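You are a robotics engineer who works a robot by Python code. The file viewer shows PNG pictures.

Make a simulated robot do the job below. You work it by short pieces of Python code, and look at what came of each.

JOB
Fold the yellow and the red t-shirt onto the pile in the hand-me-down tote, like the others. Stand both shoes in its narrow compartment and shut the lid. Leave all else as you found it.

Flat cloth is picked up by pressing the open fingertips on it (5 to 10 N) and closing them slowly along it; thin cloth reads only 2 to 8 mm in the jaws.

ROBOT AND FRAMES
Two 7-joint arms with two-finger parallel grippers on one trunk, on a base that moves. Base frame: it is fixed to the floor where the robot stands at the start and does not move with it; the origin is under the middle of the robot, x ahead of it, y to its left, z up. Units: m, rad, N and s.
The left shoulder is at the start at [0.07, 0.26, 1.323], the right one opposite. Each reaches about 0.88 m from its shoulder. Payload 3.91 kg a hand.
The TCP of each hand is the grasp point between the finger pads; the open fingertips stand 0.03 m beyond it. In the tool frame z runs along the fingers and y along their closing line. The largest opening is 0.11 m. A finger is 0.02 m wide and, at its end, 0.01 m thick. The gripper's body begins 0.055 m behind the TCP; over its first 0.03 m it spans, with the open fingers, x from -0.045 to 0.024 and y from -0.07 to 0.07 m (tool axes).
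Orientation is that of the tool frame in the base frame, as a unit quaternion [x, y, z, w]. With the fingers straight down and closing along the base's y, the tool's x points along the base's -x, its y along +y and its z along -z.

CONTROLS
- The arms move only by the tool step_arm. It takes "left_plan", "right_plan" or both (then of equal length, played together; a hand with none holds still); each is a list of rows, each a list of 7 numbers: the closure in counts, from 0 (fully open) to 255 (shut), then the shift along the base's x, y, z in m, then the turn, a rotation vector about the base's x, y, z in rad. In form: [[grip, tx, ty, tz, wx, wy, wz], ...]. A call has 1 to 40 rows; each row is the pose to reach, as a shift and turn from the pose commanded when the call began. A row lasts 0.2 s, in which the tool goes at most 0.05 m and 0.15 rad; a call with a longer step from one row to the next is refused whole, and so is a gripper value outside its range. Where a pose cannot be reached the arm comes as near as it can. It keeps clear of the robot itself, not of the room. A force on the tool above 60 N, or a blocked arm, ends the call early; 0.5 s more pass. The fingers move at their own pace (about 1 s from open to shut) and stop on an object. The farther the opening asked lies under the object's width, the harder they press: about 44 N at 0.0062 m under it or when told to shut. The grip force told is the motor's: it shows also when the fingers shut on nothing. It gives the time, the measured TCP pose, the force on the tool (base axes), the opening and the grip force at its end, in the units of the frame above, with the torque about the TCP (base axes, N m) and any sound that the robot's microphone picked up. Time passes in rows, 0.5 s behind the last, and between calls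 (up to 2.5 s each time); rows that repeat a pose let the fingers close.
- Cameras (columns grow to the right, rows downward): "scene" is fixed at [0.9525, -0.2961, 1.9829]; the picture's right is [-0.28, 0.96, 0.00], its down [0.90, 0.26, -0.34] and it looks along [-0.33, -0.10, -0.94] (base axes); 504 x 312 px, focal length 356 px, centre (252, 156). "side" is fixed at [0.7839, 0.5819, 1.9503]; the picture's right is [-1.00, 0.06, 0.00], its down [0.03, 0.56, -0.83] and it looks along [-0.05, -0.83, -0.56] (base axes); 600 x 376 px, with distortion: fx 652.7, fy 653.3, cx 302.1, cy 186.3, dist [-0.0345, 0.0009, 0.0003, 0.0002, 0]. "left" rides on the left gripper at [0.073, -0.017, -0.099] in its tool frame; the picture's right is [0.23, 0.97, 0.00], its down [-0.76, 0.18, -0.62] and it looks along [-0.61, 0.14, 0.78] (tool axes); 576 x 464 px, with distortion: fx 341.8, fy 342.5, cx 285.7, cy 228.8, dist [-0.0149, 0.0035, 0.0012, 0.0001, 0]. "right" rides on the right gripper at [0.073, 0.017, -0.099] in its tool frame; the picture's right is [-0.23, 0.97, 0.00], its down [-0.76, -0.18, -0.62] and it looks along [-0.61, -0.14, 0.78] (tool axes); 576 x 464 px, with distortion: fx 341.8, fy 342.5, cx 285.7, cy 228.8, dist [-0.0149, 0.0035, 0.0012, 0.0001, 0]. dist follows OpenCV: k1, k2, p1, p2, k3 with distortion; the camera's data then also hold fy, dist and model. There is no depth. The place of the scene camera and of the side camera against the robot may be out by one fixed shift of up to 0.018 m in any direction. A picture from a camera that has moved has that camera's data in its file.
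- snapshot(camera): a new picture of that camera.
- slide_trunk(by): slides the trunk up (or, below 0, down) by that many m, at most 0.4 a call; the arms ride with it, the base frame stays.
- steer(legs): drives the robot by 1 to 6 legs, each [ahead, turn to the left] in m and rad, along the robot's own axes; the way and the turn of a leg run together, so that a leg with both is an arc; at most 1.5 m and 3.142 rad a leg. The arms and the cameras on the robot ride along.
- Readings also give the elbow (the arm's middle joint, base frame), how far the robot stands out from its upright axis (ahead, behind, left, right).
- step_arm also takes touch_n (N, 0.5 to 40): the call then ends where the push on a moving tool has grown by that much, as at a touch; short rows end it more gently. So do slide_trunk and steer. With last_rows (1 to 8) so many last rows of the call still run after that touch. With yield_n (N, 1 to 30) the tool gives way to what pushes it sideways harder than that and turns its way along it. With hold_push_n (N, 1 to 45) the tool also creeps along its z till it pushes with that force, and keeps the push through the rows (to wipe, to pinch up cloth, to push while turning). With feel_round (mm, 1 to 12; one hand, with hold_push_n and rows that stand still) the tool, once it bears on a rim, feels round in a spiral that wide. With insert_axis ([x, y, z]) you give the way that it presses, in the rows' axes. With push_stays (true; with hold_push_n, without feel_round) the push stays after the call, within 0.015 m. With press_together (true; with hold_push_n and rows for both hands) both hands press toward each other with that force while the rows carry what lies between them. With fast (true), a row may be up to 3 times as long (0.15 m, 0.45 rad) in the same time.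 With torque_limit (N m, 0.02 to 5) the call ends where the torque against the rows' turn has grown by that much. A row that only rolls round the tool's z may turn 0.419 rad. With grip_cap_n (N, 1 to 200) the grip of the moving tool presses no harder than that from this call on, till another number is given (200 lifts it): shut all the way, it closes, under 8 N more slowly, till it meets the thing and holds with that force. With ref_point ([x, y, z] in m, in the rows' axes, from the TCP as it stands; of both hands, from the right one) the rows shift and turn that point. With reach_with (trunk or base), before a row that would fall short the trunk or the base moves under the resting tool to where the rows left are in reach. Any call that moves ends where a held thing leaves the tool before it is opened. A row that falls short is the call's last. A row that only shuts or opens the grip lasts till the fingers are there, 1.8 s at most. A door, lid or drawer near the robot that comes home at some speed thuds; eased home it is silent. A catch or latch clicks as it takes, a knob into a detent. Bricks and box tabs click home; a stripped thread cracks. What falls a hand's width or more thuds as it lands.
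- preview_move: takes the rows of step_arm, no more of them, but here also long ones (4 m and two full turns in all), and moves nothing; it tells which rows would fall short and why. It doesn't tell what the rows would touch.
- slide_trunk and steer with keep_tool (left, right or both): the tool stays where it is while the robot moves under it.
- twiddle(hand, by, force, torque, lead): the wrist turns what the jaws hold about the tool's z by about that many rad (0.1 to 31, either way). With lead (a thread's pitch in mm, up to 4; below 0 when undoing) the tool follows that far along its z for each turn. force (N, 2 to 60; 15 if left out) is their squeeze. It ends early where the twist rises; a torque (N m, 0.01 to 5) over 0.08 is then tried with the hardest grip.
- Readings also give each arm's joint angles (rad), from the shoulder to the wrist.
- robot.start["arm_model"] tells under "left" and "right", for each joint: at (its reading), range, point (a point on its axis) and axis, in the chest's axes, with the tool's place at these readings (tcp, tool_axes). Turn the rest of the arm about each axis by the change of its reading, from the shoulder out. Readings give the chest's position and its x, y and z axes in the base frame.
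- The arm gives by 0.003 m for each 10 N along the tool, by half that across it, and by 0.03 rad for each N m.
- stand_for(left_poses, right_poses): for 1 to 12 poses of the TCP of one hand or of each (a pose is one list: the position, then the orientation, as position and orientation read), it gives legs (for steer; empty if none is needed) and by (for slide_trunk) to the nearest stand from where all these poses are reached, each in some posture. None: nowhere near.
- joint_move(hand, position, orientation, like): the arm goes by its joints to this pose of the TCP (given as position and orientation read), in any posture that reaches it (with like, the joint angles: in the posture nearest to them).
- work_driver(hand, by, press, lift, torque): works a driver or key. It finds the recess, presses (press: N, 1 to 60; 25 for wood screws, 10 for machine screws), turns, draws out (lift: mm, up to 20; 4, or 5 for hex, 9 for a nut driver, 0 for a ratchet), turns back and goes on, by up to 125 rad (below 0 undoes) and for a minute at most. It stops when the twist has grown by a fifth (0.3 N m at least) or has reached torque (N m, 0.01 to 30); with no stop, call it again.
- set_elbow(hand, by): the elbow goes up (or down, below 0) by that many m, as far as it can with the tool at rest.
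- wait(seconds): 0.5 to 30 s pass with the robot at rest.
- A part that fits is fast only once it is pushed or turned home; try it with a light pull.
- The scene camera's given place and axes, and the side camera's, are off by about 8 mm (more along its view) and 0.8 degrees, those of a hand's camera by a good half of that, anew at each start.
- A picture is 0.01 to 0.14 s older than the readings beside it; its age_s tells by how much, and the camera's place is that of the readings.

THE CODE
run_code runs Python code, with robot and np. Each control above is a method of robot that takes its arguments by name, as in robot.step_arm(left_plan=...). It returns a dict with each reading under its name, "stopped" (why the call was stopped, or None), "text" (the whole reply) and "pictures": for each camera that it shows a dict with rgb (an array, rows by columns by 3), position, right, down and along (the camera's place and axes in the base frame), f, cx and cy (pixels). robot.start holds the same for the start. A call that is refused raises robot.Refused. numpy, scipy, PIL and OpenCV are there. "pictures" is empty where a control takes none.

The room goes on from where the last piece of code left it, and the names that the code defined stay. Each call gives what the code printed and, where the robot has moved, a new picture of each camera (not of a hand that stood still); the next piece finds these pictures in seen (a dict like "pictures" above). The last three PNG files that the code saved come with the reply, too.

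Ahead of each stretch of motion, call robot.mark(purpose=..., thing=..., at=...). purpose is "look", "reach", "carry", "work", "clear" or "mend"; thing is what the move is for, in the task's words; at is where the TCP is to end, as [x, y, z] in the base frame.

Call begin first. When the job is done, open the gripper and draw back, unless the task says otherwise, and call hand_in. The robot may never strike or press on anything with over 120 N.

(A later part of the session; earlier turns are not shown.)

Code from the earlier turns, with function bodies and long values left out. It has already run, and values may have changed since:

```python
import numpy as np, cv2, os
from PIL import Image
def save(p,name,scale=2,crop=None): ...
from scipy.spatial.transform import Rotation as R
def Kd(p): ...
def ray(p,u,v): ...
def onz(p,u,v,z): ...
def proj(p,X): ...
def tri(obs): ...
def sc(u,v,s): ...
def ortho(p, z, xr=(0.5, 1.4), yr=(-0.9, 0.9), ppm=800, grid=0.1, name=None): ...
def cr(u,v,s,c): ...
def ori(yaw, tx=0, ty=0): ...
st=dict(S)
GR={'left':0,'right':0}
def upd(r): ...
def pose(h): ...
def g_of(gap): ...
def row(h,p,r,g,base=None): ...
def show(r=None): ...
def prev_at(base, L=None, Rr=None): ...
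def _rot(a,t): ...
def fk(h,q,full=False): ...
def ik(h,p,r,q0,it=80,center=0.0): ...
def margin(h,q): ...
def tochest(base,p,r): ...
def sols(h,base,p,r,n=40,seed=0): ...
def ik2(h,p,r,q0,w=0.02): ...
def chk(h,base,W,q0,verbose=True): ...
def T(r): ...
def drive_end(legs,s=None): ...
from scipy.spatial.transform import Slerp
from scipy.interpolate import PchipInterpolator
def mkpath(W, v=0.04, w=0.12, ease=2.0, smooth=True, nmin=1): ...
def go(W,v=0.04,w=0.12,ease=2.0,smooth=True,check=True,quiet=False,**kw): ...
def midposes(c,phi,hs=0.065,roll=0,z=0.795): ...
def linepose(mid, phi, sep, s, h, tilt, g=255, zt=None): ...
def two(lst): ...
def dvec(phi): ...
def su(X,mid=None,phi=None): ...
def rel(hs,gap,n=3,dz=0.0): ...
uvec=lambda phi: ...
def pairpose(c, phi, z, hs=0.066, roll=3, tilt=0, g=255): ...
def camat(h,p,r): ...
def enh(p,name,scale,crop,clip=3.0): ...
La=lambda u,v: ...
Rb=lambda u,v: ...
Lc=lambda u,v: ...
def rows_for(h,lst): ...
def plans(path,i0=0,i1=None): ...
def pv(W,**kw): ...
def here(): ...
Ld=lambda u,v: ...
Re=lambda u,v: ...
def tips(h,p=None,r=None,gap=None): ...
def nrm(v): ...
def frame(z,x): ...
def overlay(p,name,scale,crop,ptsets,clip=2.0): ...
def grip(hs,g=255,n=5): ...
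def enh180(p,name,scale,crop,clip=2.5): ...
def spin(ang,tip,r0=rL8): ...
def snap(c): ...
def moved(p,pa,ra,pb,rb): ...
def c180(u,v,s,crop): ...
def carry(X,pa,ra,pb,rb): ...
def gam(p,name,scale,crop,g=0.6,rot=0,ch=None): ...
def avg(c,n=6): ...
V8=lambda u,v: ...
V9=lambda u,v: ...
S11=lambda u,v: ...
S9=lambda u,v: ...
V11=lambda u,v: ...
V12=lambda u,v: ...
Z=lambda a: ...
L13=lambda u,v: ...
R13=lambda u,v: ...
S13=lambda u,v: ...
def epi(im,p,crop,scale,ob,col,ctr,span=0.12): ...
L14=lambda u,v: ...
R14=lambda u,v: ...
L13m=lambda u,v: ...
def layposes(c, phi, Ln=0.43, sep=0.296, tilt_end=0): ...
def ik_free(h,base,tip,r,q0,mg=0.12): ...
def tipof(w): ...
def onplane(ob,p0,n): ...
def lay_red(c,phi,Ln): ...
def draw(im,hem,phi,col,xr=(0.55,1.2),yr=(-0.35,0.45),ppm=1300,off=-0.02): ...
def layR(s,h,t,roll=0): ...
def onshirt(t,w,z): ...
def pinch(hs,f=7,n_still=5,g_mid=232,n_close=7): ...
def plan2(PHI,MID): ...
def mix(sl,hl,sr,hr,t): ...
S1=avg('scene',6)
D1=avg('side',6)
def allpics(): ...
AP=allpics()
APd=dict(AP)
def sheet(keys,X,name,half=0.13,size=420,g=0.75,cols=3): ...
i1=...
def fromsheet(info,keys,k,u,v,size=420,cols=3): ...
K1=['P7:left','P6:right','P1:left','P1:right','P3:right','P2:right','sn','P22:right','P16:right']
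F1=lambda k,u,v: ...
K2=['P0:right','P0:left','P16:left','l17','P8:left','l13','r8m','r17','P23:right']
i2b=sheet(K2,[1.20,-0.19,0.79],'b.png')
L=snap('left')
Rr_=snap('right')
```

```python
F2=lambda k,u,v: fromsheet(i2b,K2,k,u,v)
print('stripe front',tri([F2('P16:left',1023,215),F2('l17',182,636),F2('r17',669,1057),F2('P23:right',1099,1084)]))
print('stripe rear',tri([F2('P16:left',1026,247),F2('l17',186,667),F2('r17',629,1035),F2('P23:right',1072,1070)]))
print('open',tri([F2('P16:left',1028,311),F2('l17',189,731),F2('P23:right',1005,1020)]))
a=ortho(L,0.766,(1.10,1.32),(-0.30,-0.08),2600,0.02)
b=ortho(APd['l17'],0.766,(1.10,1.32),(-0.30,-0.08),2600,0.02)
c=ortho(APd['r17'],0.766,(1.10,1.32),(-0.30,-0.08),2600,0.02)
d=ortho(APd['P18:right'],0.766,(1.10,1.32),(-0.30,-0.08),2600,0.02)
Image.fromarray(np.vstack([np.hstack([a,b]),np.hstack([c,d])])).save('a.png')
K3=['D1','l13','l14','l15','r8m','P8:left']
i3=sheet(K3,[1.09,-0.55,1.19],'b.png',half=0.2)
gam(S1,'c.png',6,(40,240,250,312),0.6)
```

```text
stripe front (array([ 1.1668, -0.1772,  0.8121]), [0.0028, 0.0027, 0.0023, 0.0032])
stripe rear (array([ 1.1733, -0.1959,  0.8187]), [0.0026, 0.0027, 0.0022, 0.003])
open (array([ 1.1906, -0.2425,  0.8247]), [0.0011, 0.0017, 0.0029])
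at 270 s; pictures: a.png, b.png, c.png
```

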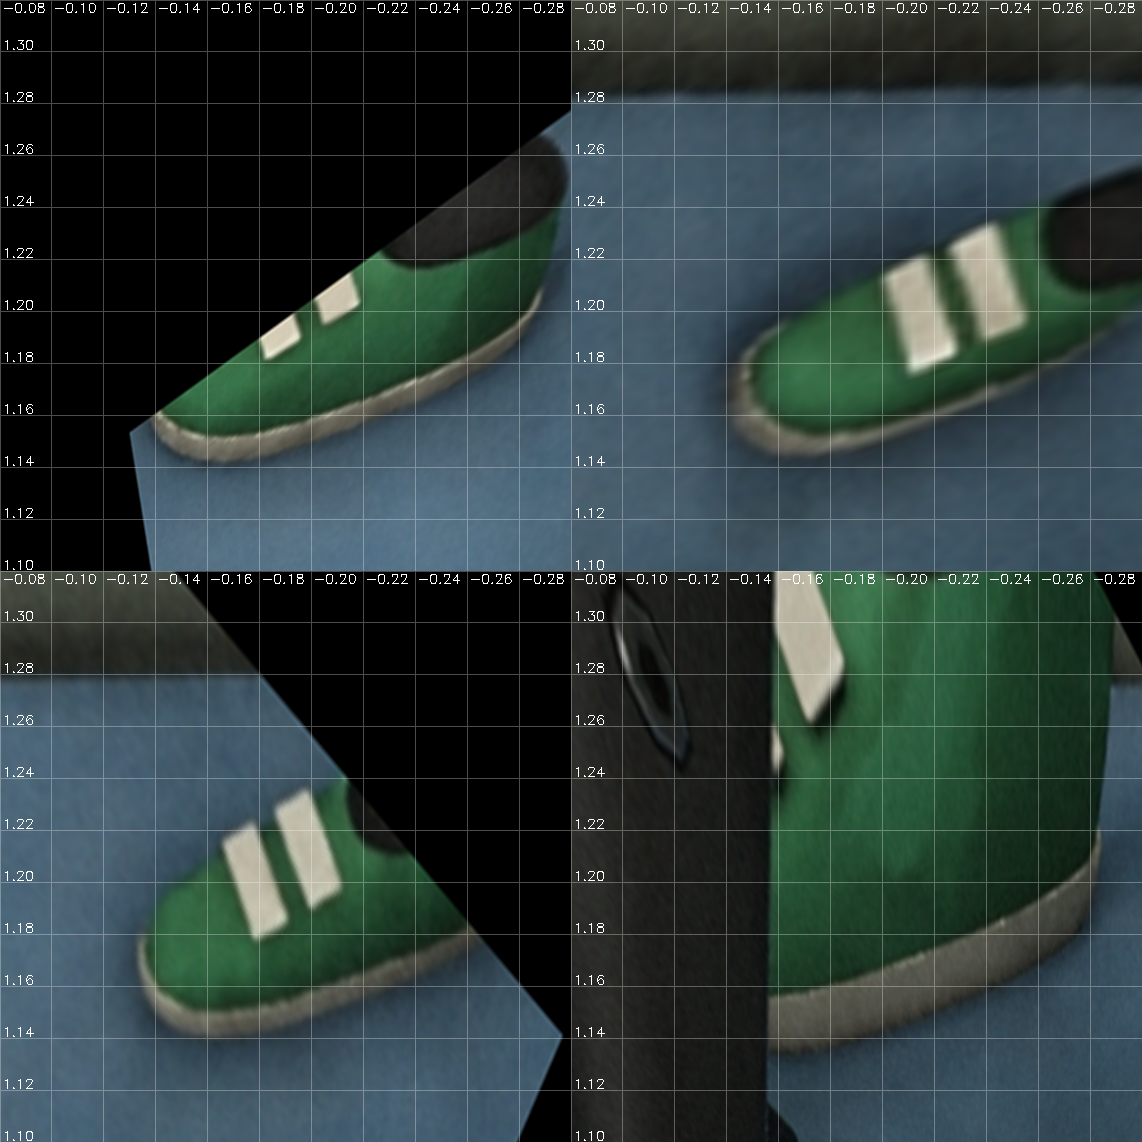

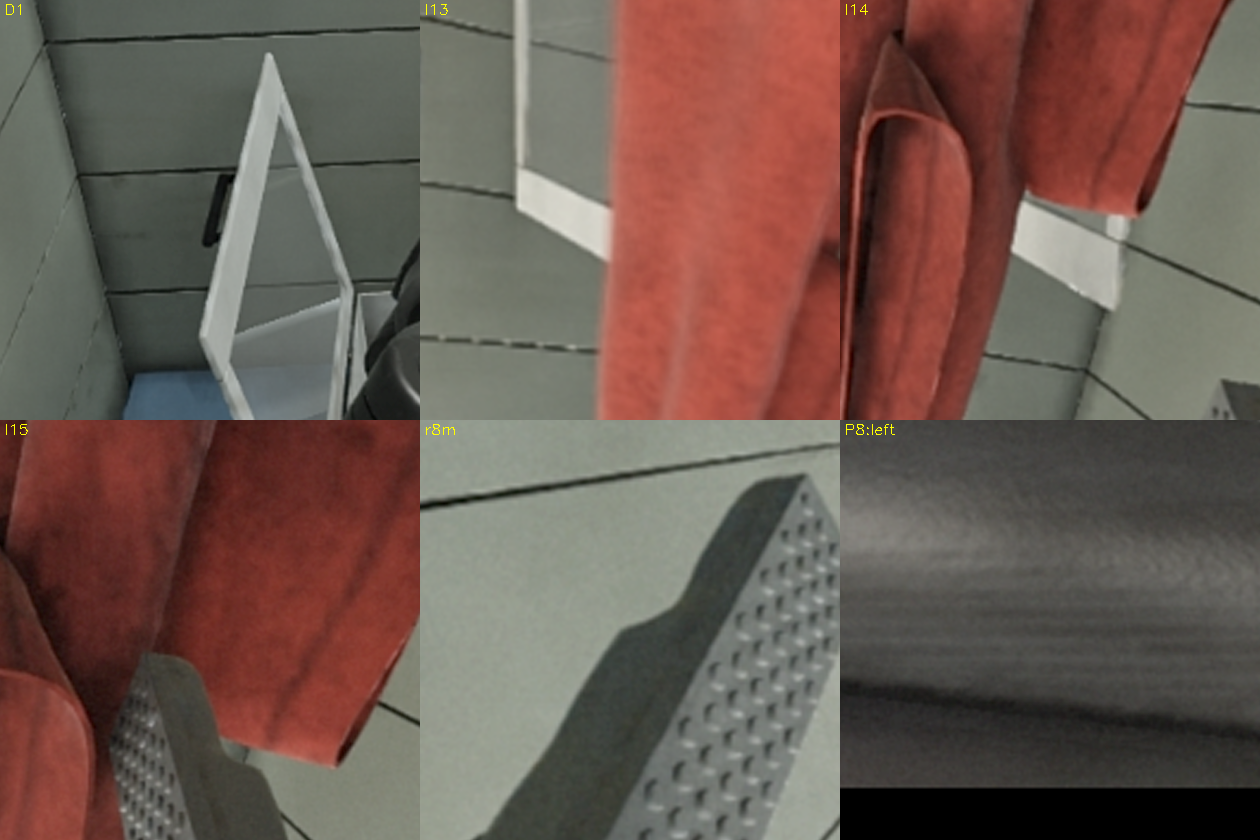

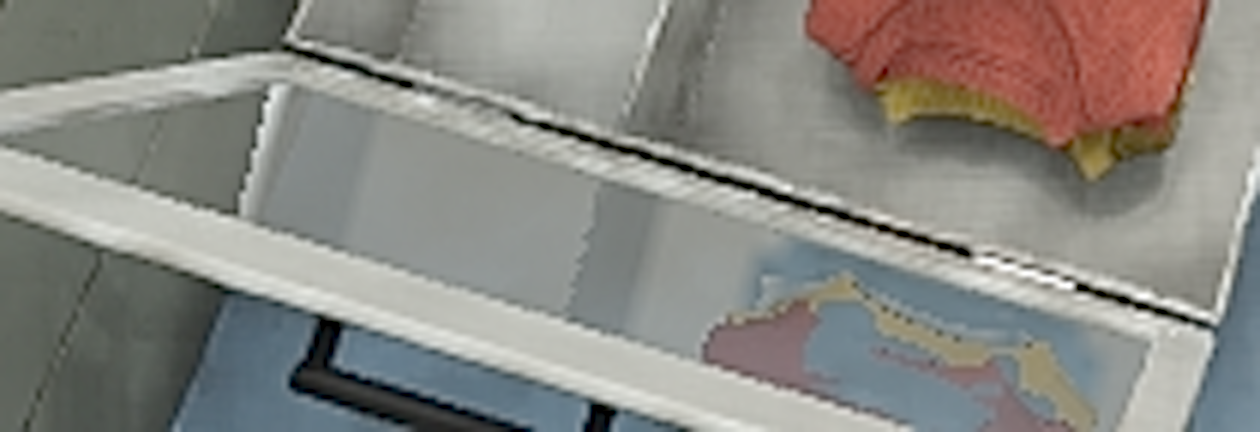

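```python
show();print({k:v for k,v in st.items() if 'stand' in k or 'out' in k})
print('legs',[onz(S1,u/2.5,v/2.5,0).round(2) for u,v in ((1135,148),(1205,185),(1180,90))])
b0=here();print(b0)
q=st['left_joint angles']
print('shoe1')
q,_=chk('left',b0,[((0.80,0.03,1.05),ori(-55)),((0.69,0.269,0.95),ori(-10)),((0.69,0.269,0.82),ori(-10)),((0.72,0.2,1.0),ori(-20))],q)
for hd in (-70,-80):
  for cz in (1.21,1.28):
    b=(b0[0],b0[1],hd,cz);print(b)
    W=[((0.85,-0.4,1.0),ori(-130)),((0.75,-0.69,1.0),ori(-180)),((0.75,-0.69,0.825),ori(-180)),((0.75,-0.69,1.0),ori(-180)),((0.87,-0.35,1.0),ori(-210)),((0.95,-0.17,1.0),ori(-235)),((1.185,-0.218,0.95),ori(-250)),((1.185,-0.218,0.82),ori(-250)),((0.95,-0.15,1.0),ori(-270)),((0.87,-0.35,1.0),ori(-310)),((0.87,-0.55,1.0),ori(-340)),((0.895,-0.70,1.0),ori(-360)),((0.895,-0.70,0.825),ori(-360))]
    chk('left',b,W,q)
r=prev_at((b0[0],b0[1],-21),[((0.69,0.269,0.95),ori(-10)),((0.69,0.269,0.82),ori(-10))]);print(r.keys(),r['text'])
```

```text
left [ 0.8604 -0.2193  1.09  ] z [ 0.    0.01 -1.  ] x [0.08 1.   0.01] F [0.4, -0.2, 0.3] gap 0.0909 gf 0.0 q [2.157, 0.304, -1.946, 1.883, -1.227, 0.475, 1.836] elb [0.841, 0.018, 1.406]
right [ 0.76   -0.5194  1.1003] z [ 0. -0. -1.] x [-0.26 -0.97  0.  ] F [-0.2, -0.1, 0.1] gap 0.0913 gf 0.1 q [2.239, 0.4, -2.073, 1.89, -1.173, 0.506, 1.332] elb [0.561, -0.655, 1.421]
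base [0.3576, -0.1678, -0.366] chest [0.3595, -0.1696, 1.2106] t 270.2
{'stands out': [0.56, 0.28, 0.41, 0.46], "left joints allow a turn about the tool's z of": [4.887, -1.222], "right joints allow a turn about the tool's z of": [1.571, -4.363]}
legs [array([-0.76,  0.59,  0.  ]), array([-0.69,  0.77, -0.  ]), array([-0.98,  0.69,  0.  ])]
(0.3595, -0.1696, np.float64(-20.97025530178813), 1.2106)
shoe1
   l [0.8  0.03 1.05] [ 2.6   0.82 -2.57  2.51 -0.99  0.28  2.41] err 0.002 m 0.00 elb [0.76 0.24 1.43]
   l [0.69 0.27 0.95] [ 0.36  2.18 -1.14  2.49 -0.7  -0.11  2.18] err 0.000 m 0.02 elb [0.58 0.37 1.4 ]
   l [0.69 0.27 0.82] [ 0.14  1.84 -1.25  2.3  -0.49 -0.38  2.05] err 0.000 m 0.22 elb [0.65 0.4  1.28]
   l [0.72 0.2  1.  ] [-0.29  2.57 -0.86  2.51 -0.12  0.04  2.17] err 0.022 m 0.00 elb [0.7  0.22 1.5 ]
(0.3595, -0.1696, -70, 1.21)
   l [ 0.85 -0.4   1.  ] [-0.7   2.28  0.49  2.32 -0.98  0.17  1.73] err 0.000 m 0.19 elb [ 0.95 -0.23  1.39]
   l [ 0.75 -0.69  1.  ] [-1.15  2.57  1.08  1.71 -1.08  0.27  0.8 ] err 0.091 m 0.00 elb [ 0.91 -0.37  1.33]
   l [ 0.75 -0.69  0.82] [-1.15  2.57  0.65  1.82 -0.6   0.12  0.84] err 0.159 m 0.00 elb [ 0.91 -0.37  1.32]
   l [ 0.75 -0.69  1.  ] [-1.15  2.57  1.08  1.71 -1.08  0.27  0.8 ] err 0.091 m 0.00 elb [ 0.91 -0.37  1.33]
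   l [ 0.87 -0.35  1.  ] [-0.51  2.19  0.28  2.4  -0.97  0.14  0.24] err 0.000 m 0.12 elb [ 0.96 -0.17  1.39]
   l [ 0.95 -0.17  1.  ] [ 0.42  2.18 -0.86  2.37 -0.94  0.15 -0.84] err 0.000 m 0.14 elb [0.91 0.02 1.4 ]
   l [ 1.18 -0.22  0.95] [-0.45  1.99 -0.36  1.33 -0.81  0.55 -1.56] err 0.000 m 0.58 elb [ 0.99 -0.11  1.33]
   l [ 1.18 -0.22  0.82] [-1.06  1.94 -0.09  1.22 -0.43  0.5  -1.39] err 0.000 m 0.09 elb [ 1.01 -0.15  1.25]
   l [ 0.95 -0.15  1.  ] [ 0.5   2.21 -0.96  2.38 -0.93  0.14 -1.51] err 0.000 m 0.14 elb [0.9  0.04 1.4 ]
   l [ 0.87 -0.35  1.  ] [-0.51  2.19  0.27  2.4  -0.96  0.14 -1.5 ] err 0.000 m 0.12 elb [ 0.96 -0.17  1.39]
   l [ 0.87 -0.55  1.  ] [-0.99  2.5   0.73  1.77 -1.03  0.36 -2.11] err 0.000 m 0.06 elb [ 0.92 -0.33  1.36]
   l [ 0.9 -0.7  1. ] [-1.15  2.57  0.91  1.37 -1.07  0.39 -2.68] err 0.068 m 0.00 elb [ 0.91 -0.37  1.33]
   l [ 0.9  -0.7   0.82] [-1.15  2.57  0.48  1.58 -0.53  0.26 -2.48] err 0.136 m 0.00 elb [ 0.92 -0.37  1.32]
(0.3595, -0.1696, -70, 1.28)
   l [ 0.85 -0.4   1.  ] [-0.9   2.3   0.44  2.28 -0.85 -0.02  1.7 ] err 0.000 m 0.23 elb [ 0.96 -0.26  1.42]
   l [ 0.75 -0.69  1.  ] [-1.15  2.57  0.89  1.76 -0.87  0.21  0.83] err 0.110 m 0.00 elb [ 0.91 -0.37  1.4 ]
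   l [ 0.75 -0.69  0.82] [-1.15  2.57  0.53  1.86 -0.47  0.07  0.83] err 0.202 m 0.00 elb [ 0.92 -0.37  1.39]
   l [ 0.75 -0.69  1.  ] [-1.15  2.57  0.89  1.76 -0.87  0.21  0.83] err 0.110 m 0.00 elb [ 0.91 -0.37  1.4 ]
   l [ 0.87 -0.35  1.  ] [-0.77  2.18  0.28  2.35 -0.86 -0.06  0.21] err 0.000 m 0.16 elb [ 0.98 -0.21  1.42]
   l [ 0.95 -0.17  1.  ] [ 0.27  2.06 -0.96  2.33 -0.79 -0.05 -0.87] err 0.000 m 0.18 elb [ 0.95 -0.    1.43]
   l [ 1.18 -0.22  0.95] [-0.72  1.91 -0.18  1.28 -0.72  0.48 -1.54] err 0.000 m 0.43 elb [ 1.   -0.12  1.35]
   l [ 1.18 -0.22  0.82] [-1.15  1.89 -0.05  1.29 -0.33  0.36 -1.36] err 0.040 m 0.00 elb [ 1.01 -0.14  1.3 ]
   l [ 0.95 -0.15  1.  ] [ 0.34  2.09 -1.08  2.33 -0.76 -0.05 -1.54] err 0.000 m 0.18 elb [0.94 0.01 1.44]
   l [ 0.87 -0.35  1.  ] [ 2.    1.21 -2.2   2.36 -1.31 -0.05 -1.53] err 0.000 m 0.16 elb [ 1.   -0.17  1.33]
   l [ 0.87 -0.55  1.  ] [ 1.87  0.72 -2.15  1.72 -1.17  0.16 -2.18] err 0.000 m 0.30 elb [ 0.95 -0.34  1.35]
   l [ 0.9 -0.7  1. ] [ 1.76  0.27 -2.41  0.86 -1.04  0.63 -2.8 ] err 0.000 m 0.16 elb [ 0.83 -0.46  1.33]
   l [ 0.9  -0.7   0.82] [ 1.33  0.1  -2.57  0.34 -0.79  0.78 -2.79] err 0.001 m 0.00 elb [ 0.77 -0.48  1.16]
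(0.3595, -0.1696, -80, 1.21)
   l [ 0.85 -0.4   1.  ] [-0.33  2.16  0.04  2.45 -0.93  0.12  1.72] err 0.000 m 0.07 elb [ 0.95 -0.24  1.4 ]
   l [ 0.75 -0.69  1.  ] [-1.15  2.57  1.    1.61 -1.2   0.33  0.82] err 0.014 m 0.00 elb [ 0.86 -0.47  1.33]
   l [ 0.75 -0.69  0.82] [-1.15  2.57  0.5   1.78 -0.57  0.15  0.94] err 0.091 m 0.00 elb [ 0.87 -0.46  1.32]
   l [ 0.75 -0.69  1.  ] [-1.15  2.57  1.    1.61 -1.2   0.33  0.82] err 0.014 m 0.00 elb [ 0.86 -0.47  1.33]
   l [ 0.87 -0.35  1.  ] [-0.07  2.16 -0.29  2.5  -0.89  0.09  0.19] err 0.000 m 0.01 elb [ 0.95 -0.18  1.41]
   l [ 0.95 -0.17  1.  ] [ 0.78  2.35 -1.28  2.37 -0.97  0.15 -0.98] err 0.000 m 0.14 elb [0.88 0.02 1.39]
   l [ 1.18 -0.22  0.95] [ 0.1   1.98 -1.04  1.37 -0.71  0.56 -1.58] err 0.000 m 0.58 elb [ 0.98 -0.13  1.34]
   l [ 1.18 -0.22  0.82] [-0.02  1.71 -0.99  1.21 -0.62  0.44 -1.6 ] err 0.000 m 0.85 elb [ 1.   -0.14  1.24]
   l [ 0.95 -0.15  1.  ] [ 0.82  2.4  -1.34  2.37 -0.97  0.15 -1.66] err 0.000 m 0.15 elb [0.87 0.04 1.39]
   l [ 0.87 -0.35  1.  ] [-0.07  2.16 -0.29  2.5  -0.89  0.09 -1.55] err 0.000 m 0.01 elb [ 0.95 -0.18  1.41]
   l [ 0.87 -0.55  1.  ] [-0.77  2.31  0.46  1.95 -0.97  0.31 -2.05] err 0.000 m 0.26 elb [ 0.93 -0.35  1.38]
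   l [ 0.9 -0.7  1. ] [-1.12  2.57  0.67  1.22 -1.08  0.56 -2.7 ] err 0.000 m 0.00 elb [ 0.87 -0.46  1.33]
   l [ 0.9  -0.7   0.82] [-1.15  2.57  0.25  1.52 -0.41  0.34 -2.36] err 0.073 m 0.00 elb [ 0.88 -0.46  1.31]
(0.3595, -0.1696, -80, 1.28)
   l [ 0.85 -0.4   1.  ] [-0.62  2.11  0.09  2.4  -0.85 -0.1   1.69] err 0.000 m 0.12 elb [ 0.97 -0.27  1.42]
   l [ 0.75 -0.69  1.  ] [-1.15  2.57  0.77  1.69 -0.91  0.27  0.9 ] err 0.035 m 0.00 elb [ 0.87 -0.47  1.39]
   l [ 0.75 -0.69  0.82] [-1.15  2.57  0.37  1.82 -0.42  0.09  0.94] err 0.141 m 0.00 elb [ 0.88 -0.46  1.39]
   l [ 0.75 -0.69  1.  ] [-1.15  2.57  0.77  1.69 -0.91  0.27  0.9 ] err 0.035 m 0.00 elb [ 0.87 -0.47  1.39]
   l [ 0.87 -0.35  1.  ] [-0.34  2.05 -0.25  2.45 -0.83 -0.13  0.15] err 0.000 m 0.06 elb [ 0.98 -0.22  1.43]
   l [ 0.95 -0.17  1.  ] [ 0.58  2.22 -1.47  2.33 -0.66 -0.05 -1.02] err 0.000 m 0.18 elb [ 0.92 -0.03  1.45]
   l [ 1.18 -0.22  0.95] [ 0.03  1.85 -1.04  1.32 -0.62  0.49 -1.56] err 0.000 m 0.71 elb [ 1.   -0.14  1.36]
   l [ 1.18 -0.22  0.82] [ 0.2   1.52 -1.13  1.01 -0.69  0.39 -1.73] err 0.000 m 0.77 elb [ 1.   -0.15  1.23]
   l [ 0.95 -0.15  1.  ] [ 0.51  2.26 -1.54  2.32 -0.53 -0.05 -1.7 ] err 0.000 m 0.19 elb [ 0.92 -0.04  1.47]
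   l [ 0.87 -0.35  1.  ] [-0.35  2.05 -0.25  2.45 -0.82 -0.13 -1.59] err 0.000 m 0.06 elb [ 0.98 -0.22  1.43]
   l [ 0.87 -0.55  1.  ] [-0.94  2.32  0.42  1.92 -0.83  0.18 -2.04] err 0.000 m 0.21 elb [ 0.93 -0.37  1.41]
   l [ 0.9 -0.7  1. ] [-1.15  2.57  0.49  1.34 -0.78  0.5  -2.53] err 0.014 m 0.00 elb [ 0.87 -0.46  1.39]
   l [ 0.9  -0.7   0.82] [-1.15  2.57  0.15  1.6  -0.28  0.24 -2.32] err 0.126 m 0.00 elb [ 0.88 -0.46  1.38]
dict_keys(['stopped', 'text', 'left hand would fall short', 'pictures']) left hand would fall short: row 1, 2 (row 1: joint 3, 4 at its end (1 is at the shoulder); short by 0.323 m and 0.89 rad; another posture of the arm reaches the last pose; with reach_with the robot looks for a place from which the rows are in reach)
at 270 s; pictures: scene, side
```

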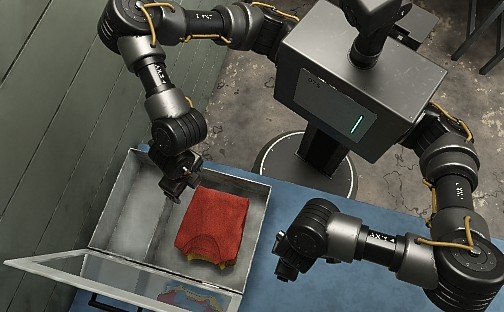

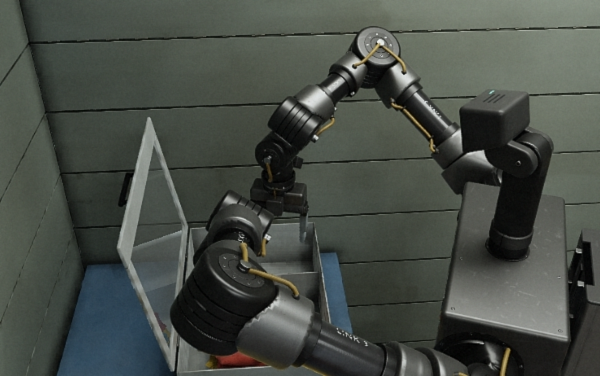

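```python
def asif(base):
    # world pose that the left/right hand would have if the robot stood at base
    bx,by,bh=base[:3];dz=base[3] if len(base)>3 else 0
    cx,cy,ch=st['robot x, y, heading'];Rm=R.from_euler('z',np.radians(bh)-ch)
    return {h:(Rm.apply(pose(h)[0]-[cx,cy,0])+[bx,by,dz],Rm*pose(h)[1]) for h in ('left','right')}
def dense(start,W,n=40):
    P=[start]+[(np.array(p,float),r) for p,r in W]
    d=[max(np.linalg.norm(b[0]-a[0])/0.04,(b[1]*a[1].inv()).magnitude()/0.12,0.3) for a,b in zip(P[:-1],P[1:])]
    s=np.r_[0,np.cumsum(d)];u=np.linspace(0,s[-1],n+1)[1:]
    Pi=PchipInterpolator(s,np.array([a[0] for a in P]))(u);Ri=Slerp(s,R.concatenate([a[1] for a in P]))(u)
    return [(Pi[i],Ri[i]) for i in range(n)],np.round(s[1:]/s[-1]*n,1)
bx,by,_=st['robot x, y, heading']
for hd in (-5,5,15,25):
    b=(bx,by,hd);s0=asif(b)['left']
    W,ks=dense(s0,[((0.76,0.2,1.0),ori(-25)),((0.69,0.269,0.92),ori(-10)),((0.69,0.269,0.82),ori(-10))],20)
    print(hd,s0[0].round(2),ks,prev_at(b,W)['text'][:250])
print()
for b in ((bx,by,-45,-0.06),(bx,by,-50,-0.03),(bx,by,-55,0),(bx,by,-60,0),(0.42,-0.255,-50,0),(0.42,-0.255,-55,0),(0.42,-0.255,-60,0)):
    s0=asif(b)['left']
    W,ks=dense(s0,[((0.87,-0.35,1.0),ori(-190)),((0.97,-0.17,0.99),ori(-230)),((1.185,-0.218,0.93),ori(-250)),((1.185,-0.218,0.82),ori(-250))],36)
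    print(b[2:],s0[0].round(2),ks,prev_at(b,W)['text'][:250])
print()
for b in ((bx,by,-70,0),(bx,by,-75,0),(bx,by,-80,0),(bx,by,-85,0),(0.42,-0.255,-50,0),(0.42,-0.255,-55,0),(0.42,-0.255,-60,0)):
    s0=asif(b)['left']
    W,ks=dense(s0,[((0.76,-0.66,1.0),ori(-180)),((0.745,-0.69,0.825),ori(-180)),((0.76,-0.66,1.0),ori(-200)),((0.85,-0.68,1.0),ori(-300)),((0.90,-0.705,0.99),ori(-355)),((0.90,-0.705,0.825),ori(-355))],40)
    print(b,s0[0].round(2),ks,prev_at(b,W)['text'][:250])
```

```text
-5 [ 0.86 -0.08  1.09] [11.6 16.3 20. ] every row is in reach
5 [0.83 0.01 1.09] [10.6 15.8 20. ] every row is in reach
15 [0.79 0.09 1.09] [ 9.3 15.3 20. ] every row is in reach
25 [0.74 0.16 1.09] [ 7.6 14.5 20. ] every row is in reach

(-45, -0.06) [ 0.8  -0.42  1.03] [15.2 23.6 32.  36. ] every row is in reach
(-50, -0.03) [ 0.77 -0.46  1.06] [14.5 23.3 31.9 36. ] every row is in reach
(-55, 0) [ 0.75 -0.49  1.09] [13.8 22.9 31.7 36. ] every row is in reach
(-60, 0) [ 0.72 -0.52  1.09] [13.1 22.5 31.6 36. ] left hand would fall short: row 20, 21, 22, 23, 24, 25, 26, 27, 28 (row 20: joint 3, 5 at its end (1 is at the shoulder); short by 0.019 m and 0.052 rad; another posture of the arm reaches the last pose; with reach_with the robot looks for a place fr
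(-50, 0) [ 0.83 -0.54  1.09] [14.5 23.3 31.9 36. ] left hand would fall short: row 16, 17, 18, 19, 20, 21, 22, 23, 24, 25, 26 (row 16: joint 3, 4 at its end (1 is at the shoulder); short by 0.012 m and 0.035 rad; another posture of the arm reaches the last pose; with reach_with the robot looks for a 
(-55, 0) [ 0.81 -0.58  1.09] [13.8 22.9 31.7 36. ] left hand would fall short: row 13, 14, 15, 16, 17, 18, 19, 20, 21, 22, 23, 24, 25, 26, 27, 28, 29, 30 (row 13: joint 3, 4 at its end (1 is at the shoulder); short by 0.013 m and 0.052 rad; another posture of the arm reaches the last pose; with reach
(-60, 0) [ 0.78 -0.61  1.09] [13.1 22.5 31.6 36. ] left hand would fall short: row 10, 11, 12, 13, 14, 15, 16, 17, 18, 19, 20, 21, 22, 23, 24, 25, 26, 27, 28, 29, 30, 31, 32, 33, 34, 35, 36 (row 10: joint 4 at its end (1 is at the shoulder); short by 0.016 m and 0.052 rad; another posture of the arm 

(0.3576, -0.1678, -70, 0) [ 0.65 -0.58  1.09] [ 5.2  9.5 13.9 28.1 36.  40. ] left hand would fall short: row 32, 33, 34, 35, 36, 37, 38, 39, 40 (row 32: joint 5, 7 at its end (1 is at the shoulder); short by 0.001 m and 0.785 rad; another posture of the arm reaches the last pose; with reach_with the robot looks for a place fr
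(0.3576, -0.1678, -75, 0) [ 0.61 -0.6   1.09] [ 4.5  9.  13.4 27.9 35.9 40. ] left hand would fall short: row 33, 34, 35, 36, 37, 38, 39, 40 (row 33: joint 5, 7 at its end (1 is at the shoulder); short by 0.001 m and 0.716 rad; another posture of the arm reaches the last pose; with reach_with the robot looks for a place from w
(0.3576, -0.1678, -80, 0) [ 0.57 -0.63  1.09] [ 5.2  9.5 13.9 28.1 36.  40. ] left hand would fall short: row 33, 34, 35, 36, 37, 38, 39, 40 (row 33: joint 5, 7 at its end (1 is at the shoulder); short by 0.0 m and 0.82 rad; another posture of the arm reaches the last pose; with reach_with the robot looks for a place from whic
(0.3576, -0.1678, -85, 0) [ 0.53 -0.64  1.09] [ 5.9 10.2 14.4 28.4 36.  40. ] left hand would fall short: row 34, 35, 36, 37, 38, 39, 40 (row 34: joint 5, 7 at its end (1 is at the shoulder); short by 0.001 m and 0.75 rad; another posture of the arm reaches the last pose; with reach_with the robot looks for a place from which 
(0.42, -0.255, -50, 0) [ 0.83 -0.54  1.09] [ 7.5 11.6 15.6 28.9 36.2 40. ] left hand would fall short: row 30, 31, 32, 33, 34, 35, 36, 37, 38, 39, 40 (row 30: joint 5, 7 at its end (1 is at the shoulder); short by 0.001 m and 1.396 rad; another posture of the arm reaches the last pose; with reach_with the robot looks for a 
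(0.42, -0.255, -55, 0) [ 0.81 -0.58  1.09] [ 6.9 11.1 15.2 28.7 36.2 40. ] left hand would fall short: row 30, 31, 32, 33, 34, 35, 36, 37, 38, 39, 40 (row 30: joint 5, 7 at its end (1 is at the shoulder); short by 0.001 m and 1.484 rad; another posture of the arm reaches the last pose; with reach_with the robot looks for a 
(0.42, -0.255, -60, 0) [ 0.78 -0.61  1.09] [ 6.4 10.6 14.8 28.5 36.1 40. ] left hand would fall short: row 31, 32, 33, 34, 35, 36, 37, 38, 39, 40 (row 31: joint 5, 7 at its end (1 is at the shoulder); short by 0.001 m and 1.379 rad; another posture of the arm reaches the last pose; with reach_with the robot looks for a plac
at 270 s; pictures: scene, side
```

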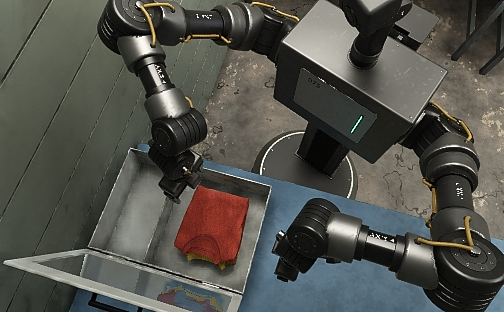

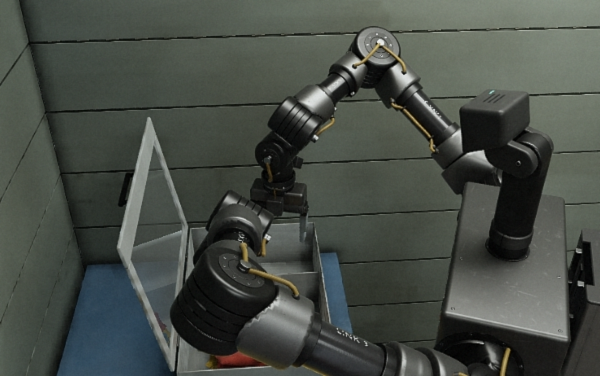

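```python
for b in ((bx,by,-70,0),(bx,by,-75,0),(bx,by,-80,0),(bx,by,-85,0)):
    s0=asif(b)['left']
    for yw in (0,-10,-20):
        W,ks=dense(s0,[((0.80,-0.66,1.0),ori(-70)),((0.88,-0.70,1.0),ori(yw-20)),((0.90,-0.705,0.97),ori(yw)),((0.90,-0.705,0.825),ori(yw))],40)
        print(b[2:],yw,ks,prev_at(b,W)['text'][:200])
print()
for b in ((bx,by,-65,0),(bx,by,-70,0),(bx,by,-75,0)):
    s0=asif(b)['left']
    W,ks=dense(s0,[((0.76,-0.66,1.0),ori(-180)),((0.745,-0.69,0.825),ori(-180))],40)
    print(b[2:],ks,prev_at(b,W)['text'][:200])
print()
for b in ((bx,by,-45,0),(bx,by,-50,0),(bx,by,-55,0)):
    s0=asif(b)['left']
    W,ks=dense(s0,[((0.87,-0.35,1.0),ori(-120)),((0.97,-0.17,0.99),ori(-100)),((1.185,-0.218,0.93),ori(-70)),((1.185,-0.218,0.82),ori(-70))],36)
    print(b[2:],s0[0].round(2),ks,prev_at(b,W)['text'][:250])
print()
for hd in (-21,-15,-10):
    b=(bx,by,hd);s0=asif(b)['left']
    W,ks=dense(s0,[((0.86,0.05,1.0),ori(-60)),((0.76,0.22,0.95),ori(-25)),((0.69,0.269,0.9),ori(-10)),((0.69,0.269,0.82),ori(-10))],30)
    print(hd,s0[0].round(2),ks,prev_at(b,W)['text'][:250])
# gripper rail
p=snap('left');pp,rr=pose('left')
for uv in ((565,356),(0,252),(300,305)):
    o,d=ray(p,*uv);o=rr.inv().apply(o-pp);d=rr.inv().apply(d)
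    print(uv,(o+d*(-0.055-o[2])/d[2]).round(4),(o+d*(0.024-o[0])/d[0]).round(4))
K4=['P4:right','P5:right','P23:right','seen:right','P3:right','P22:right']
print([k for k,p in AP if all(0<proj(p,[0.83,-0.705,0.8])[0]) and proj(p,[0.83,-0.705,0.8])[0][0]<p['rgb'].shape[1] and proj(p,[0.83,-0.705,0.8])[0][1]<300 and p['rgb'].shape[1]==576])
```

```text
(-70, 0) 0 [17.5 29.3 34.1 40. ] left hand would fall short: row 39, 40 (row 39: joint 7 at its end (1 is at the shoulder); short by 0.012 m and 0.0 rad; another posture of the arm reaches the last pose; with reach_with the robot loo
(-70, 0) -10 [18.6 28.7 33.7 40. ] every row is in reach
(-70, 0) -20 [19.8 27.9 33.3 40. ] every row is in reach
(-75, 0) 0 [18.1 29.6 34.3 40. ] left hand would fall short: row 32, 33, 34, 35, 36, 37, 38 (row 32: joint 5, 7 at its end (1 is at the shoulder); short by 0.008 m and 0.087 rad; another posture of the arm reaches the last pose; with
(-75, 0) -10 [19.2 29.  33.9 40. ] every row is in reach
(-75, 0) -20 [20.5 28.3 33.5 40. ] every row is in reach
(-80, 0) 0 [18.7 29.9 34.4 40. ] left hand would fall short: row 30, 31, 32, 33, 34, 35, 36, 37, 38, 39, 40 (row 30: joint 5, 7 at its end (1 is at the shoulder); short by 0.003 m and 0.052 rad; another posture of the arm reaches the
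(-80, 0) -10 [19.8 29.3 34.1 40. ] left hand would fall short: row 33, 34, 35, 36, 37 (row 33: joint 5, 7 at its end (1 is at the shoulder); short by 0.006 m and 0.052 rad; another posture of the arm reaches the last pose; with reach_w
(-80, 0) -20 [21.1 28.7 33.7 40. ] every row is in reach
(-85, 0) 0 [19.3 30.2 34.6 40. ] left hand would fall short: row 30, 31, 32, 33, 34, 35, 36, 37, 38, 39, 40 (row 30: joint 5, 7 at its end (1 is at the shoulder); short by 0.006 m and 0.122 rad; another posture of the arm reaches the
(-85, 0) -10 [20.4 29.6 34.3 40. ] left hand would fall short: row 32, 33, 34, 35, 36, 37, 38, 39 (row 32: joint 5, 7 at its end (1 is at the shoulder); short by 0.006 m and 0.052 rad; another posture of the arm reaches the last pose; 
(-85, 0) -20 [21.7 29.  33.9 40. ] every row is in reach

(-65, 0) [23. 40.] every row is in reach
(-70, 0) [21.7 40. ] every row is in reach
(-75, 0) [20.2 40. ] every row is in reach

(-45, 0) [ 0.8  -0.42  1.09] [ 7.2 18.1 30.2 36. ] every row is in reach
(-50, 0) [ 0.77 -0.46  1.09] [ 8.6 19.  30.5 36. ] every row is in reach
(-55, 0) [ 0.75 -0.49  1.09] [10.  19.8 30.7 36. ] every row is in reach

-21 [ 0.86 -0.22  1.09] [12.8 21.9 26.4 30. ] left hand would fall short: row 19, 20, 21, 22, 23, 24, 25, 26, 27, 28, 29, 30 (row 19: joint 3, 5 at its end (1 is at the shoulder); short by 0.016 m and 0.035 rad; another posture of the arm reaches the last pose; with reach_with the robot looks fo
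-15 [ 0.86 -0.17  1.09] [11.4 21.3 26.1 30. ] left hand would fall short: row 21, 22, 23, 24, 25, 26, 27, 28, 29, 30 (row 21: joint 3, 5 at its end (1 is at the shoulder); short by 0.006 m and 0.017 rad; another posture of the arm reaches the last pose; with reach_with the robot looks for a plac
-10 [ 0.86 -0.12  1.09] [10.1 20.7 25.8 30. ] left hand would fall short: row 24, 25, 26 (row 24: joint 3, 5 at its end (1 is at the shoulder); short by 0.016 m and 0.035 rad; another posture of the arm reaches the last pose; with reach_with the robot looks for a place from which the rows are in
(565, 356) [ 0.0175  0.0637 -0.055 ] [ 0.024   0.0543 -0.0601]
(0, 252) [ 0.0232 -0.0556 -0.055 ] [ 0.024  -0.0549 -0.0557]
(300, 305) [ 0.0213 -0.0013 -0.055 ] [ 0.024  -0.0021 -0.0572]
['P0:right', 'rt', 'l', 'P4:left', 'l13', 'P23:left']
at 270 s; pictures: scene, side
```

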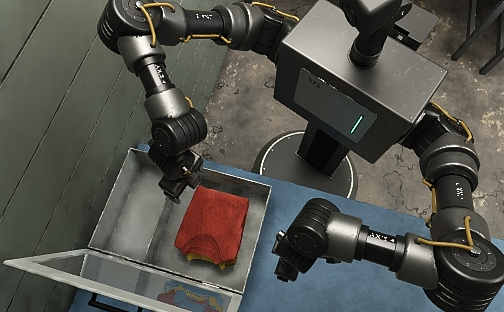

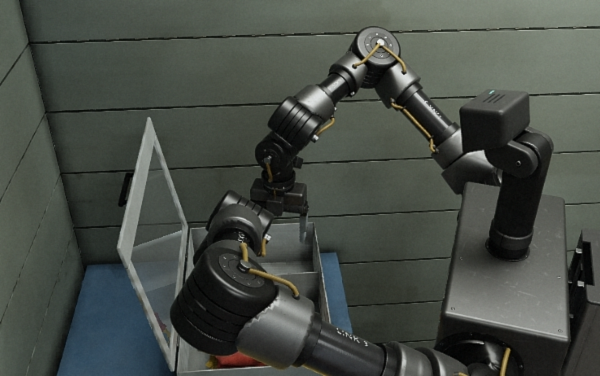

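```python
gam(D1,'a.png',7,(100,105,200,280),0.6)
a=ortho(APd['P23:left'],0.902,(0.62,1.04),(-0.84,-0.54),1500,0.02)
b=ortho(APd['P0:right'],0.902,(0.62,1.04),(-0.84,-0.54),1500,0.02)
c=ortho(S1,0.902,(0.62,1.04),(-0.84,-0.54),1500,0.02)
Image.fromarray(np.hstack([a,b,c])).save('b.png')
gam(S1,'c.png',7,(0,235,170,312),0.6)
```

```text
at 270 s; pictures: a.png, b.png, c.png
```

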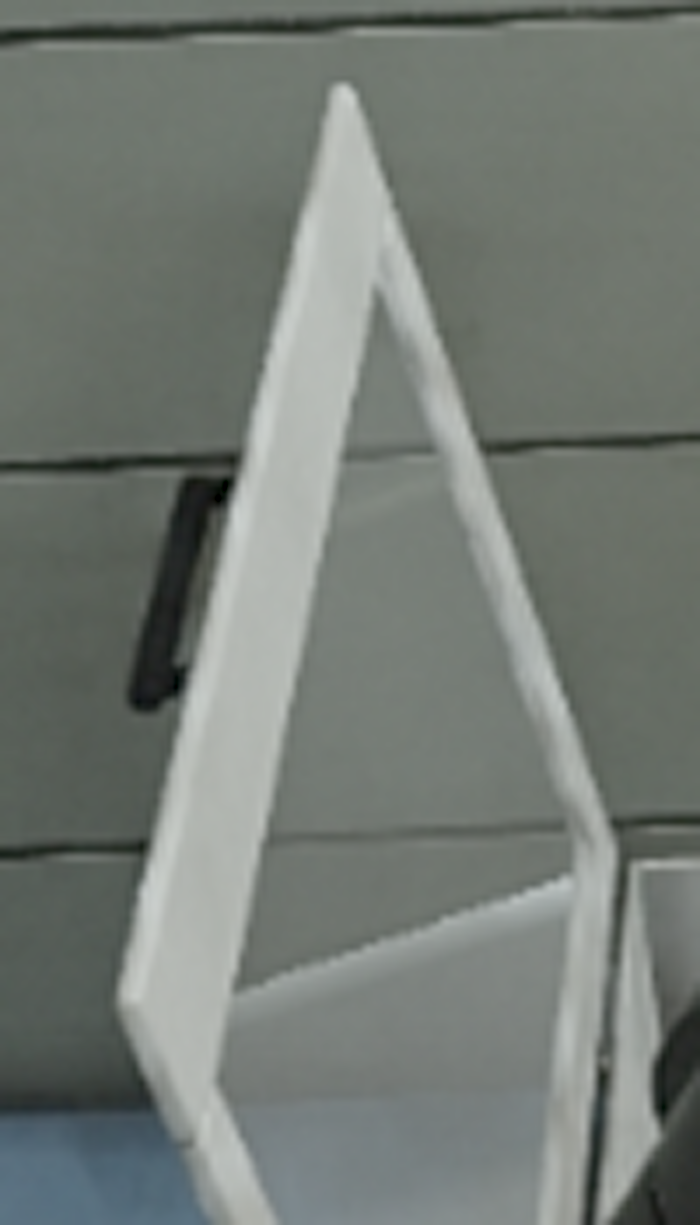

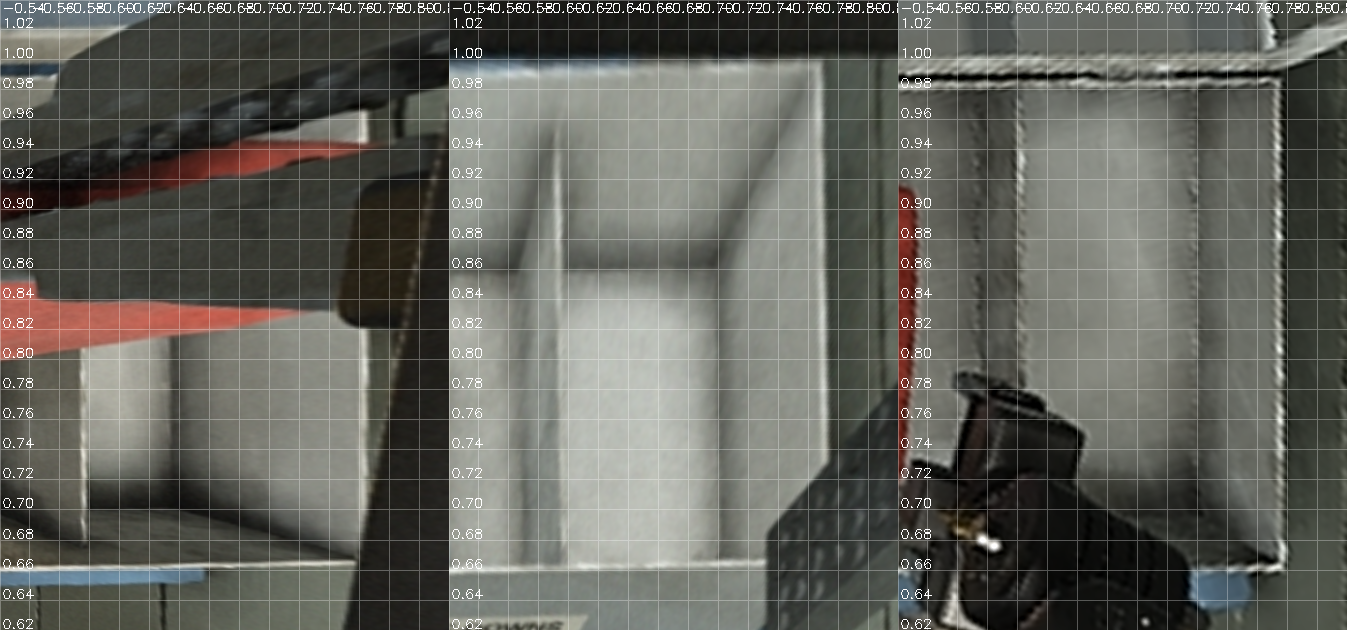

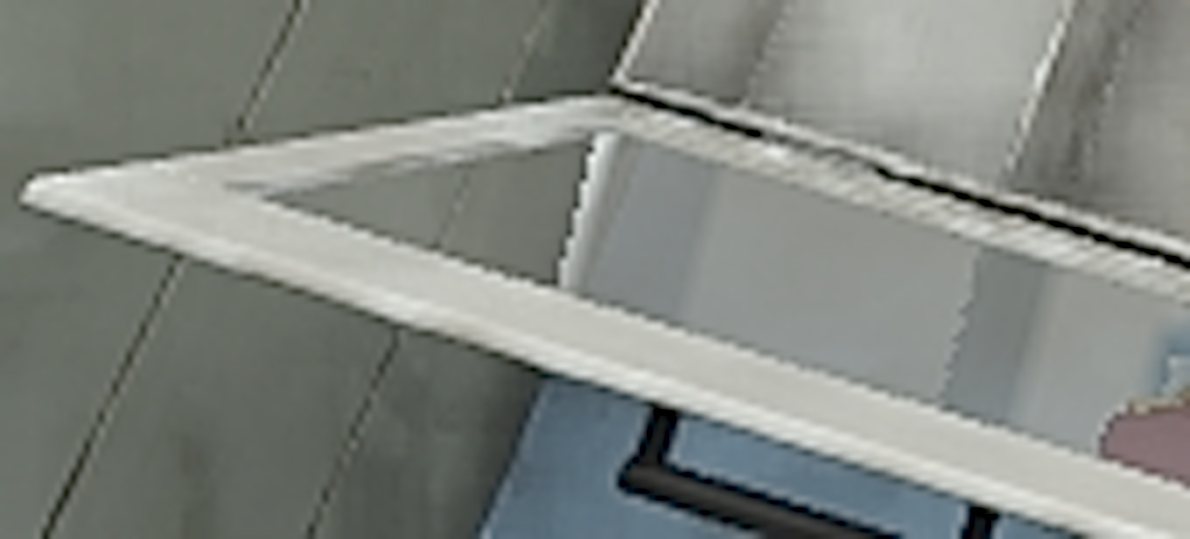

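```python
cs=lambda u,v:(S1,)+cr(u,v,7,(0,235)); cd=lambda u,v:(D1,)+cr(u,v,7,(100,105))
c1,_=tri([cs(27,191),cd(342,87)]);print('lid corner',c1,_)
e1,_=tri([cs(627,474),cd(197,484)]);print('bar end',e1,_)
h1,_=tri([cs(617,82),cd(634,866)]);print('rim corner',h1,_)
print('bar near end',onz(*cd(145,698),e1[2]),'lid near corner',onz(*cd(131,1000),c1[2]))
print('post2',onz(*cs(975,545),e1[2]),'post1',onz(*cs(648,470),e1[2]))
print('bar width',onz(*cs(760,492),e1[2])-onz(*cs(750,528),e1[2]))
print('lid hinge edge',tri([cs(605,104),cd(605,850)]))
```

```text
lid corner [ 1.0576 -0.7932  1.2287] [0.0047, 0.0047]
bar end [ 1.0833 -0.6082  1.1907] [0.0032, 0.0032]
rim corner [ 0.992  -0.7945  0.8959] [0.0048, 0.0048]
bar near end [ 1.08335174 -0.49553337  1.1907    ] lid near corner [ 1.05001911 -0.31200016  1.2287    ]
post2 [ 1.06914255 -0.50298693  1.1907    ] post1 [ 1.07731816 -0.60331857  1.1907    ]
bar width [-0.0097859  -0.00120233  0.        ]
lid hinge edge (array([ 1.0013, -0.7903,  0.9071]), [0.0049, 0.0049])
at 270 s; pictures: none, as the robot has not moved
```

```python
robot.mark(purpose='reach',thing='shoe',at=[0.689,0.269,0.821])
r=upd(robot.steer(legs=[[0,0.366]]));show(r)
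r=go({'left':[((0.79,0.17,1.02),ori(-35),GR['left']),((0.692,0.268,0.925),ori(-10),GR['left'])]})
L1=snap('left');save(L1,'a.png',2)
ortho(L1,0.765,(0.58,0.80),(0.16,0.38),2600,0.02,'b.png')
```

```text
left [ 0.8439 -0.0367  1.0902] z [-0.    0.01 -1.  ] x [-0.28  0.96  0.01] F [0.1, 0.0, 0.4] gap 0.0909 gf 0.1 q [2.157, 0.304, -1.944, 1.885, -1.229, 0.475, 1.838] elb [0.741, 0.179, 1.406]
right [ 0.8588 -0.3526  1.0995] z [ 0.01  0.   -1.  ] x [ 0.11 -0.99  0.  ] F [-0.3, 0.1, 0.1] gap 0.0913 gf 0.1 q [2.238, 0.401, -2.072, 1.892, -1.175, 0.504, 1.333] elb [0.723, -0.55, 1.421]
base [0.3592, -0.1696, 0.003] chest [0.3594, -0.171, 1.2106] t 271.9
left [0.692  0.2694 0.9244] z [ 0. -0. -1.] x [-0.98  0.18 -0.  ] F [0.2, -0.5, 0.4] gap 0.0909 gf 0.0 q [2.077, 1.271, -2.304, 2.34, -1.29, -0.065, 2.393] elb [0.552, 0.447, 1.257]
right [ 0.8589 -0.3515  1.0996] z [ 0. -0. -1.] x [ 0.11 -0.99  0.  ] F [-0.1, 0.1, 0.1] gap 0.0913 gf 0.1 q [2.238, 0.401, -2.072, 1.892, -1.175, 0.504, 1.333] elb [0.723, -0.55, 1.421]
base [0.3593, -0.1696, 0.003] chest [0.3596, -0.1697, 1.2105] t 274.7
at 275 s; pictures: scene, right, left, side, a.png, b.png
```

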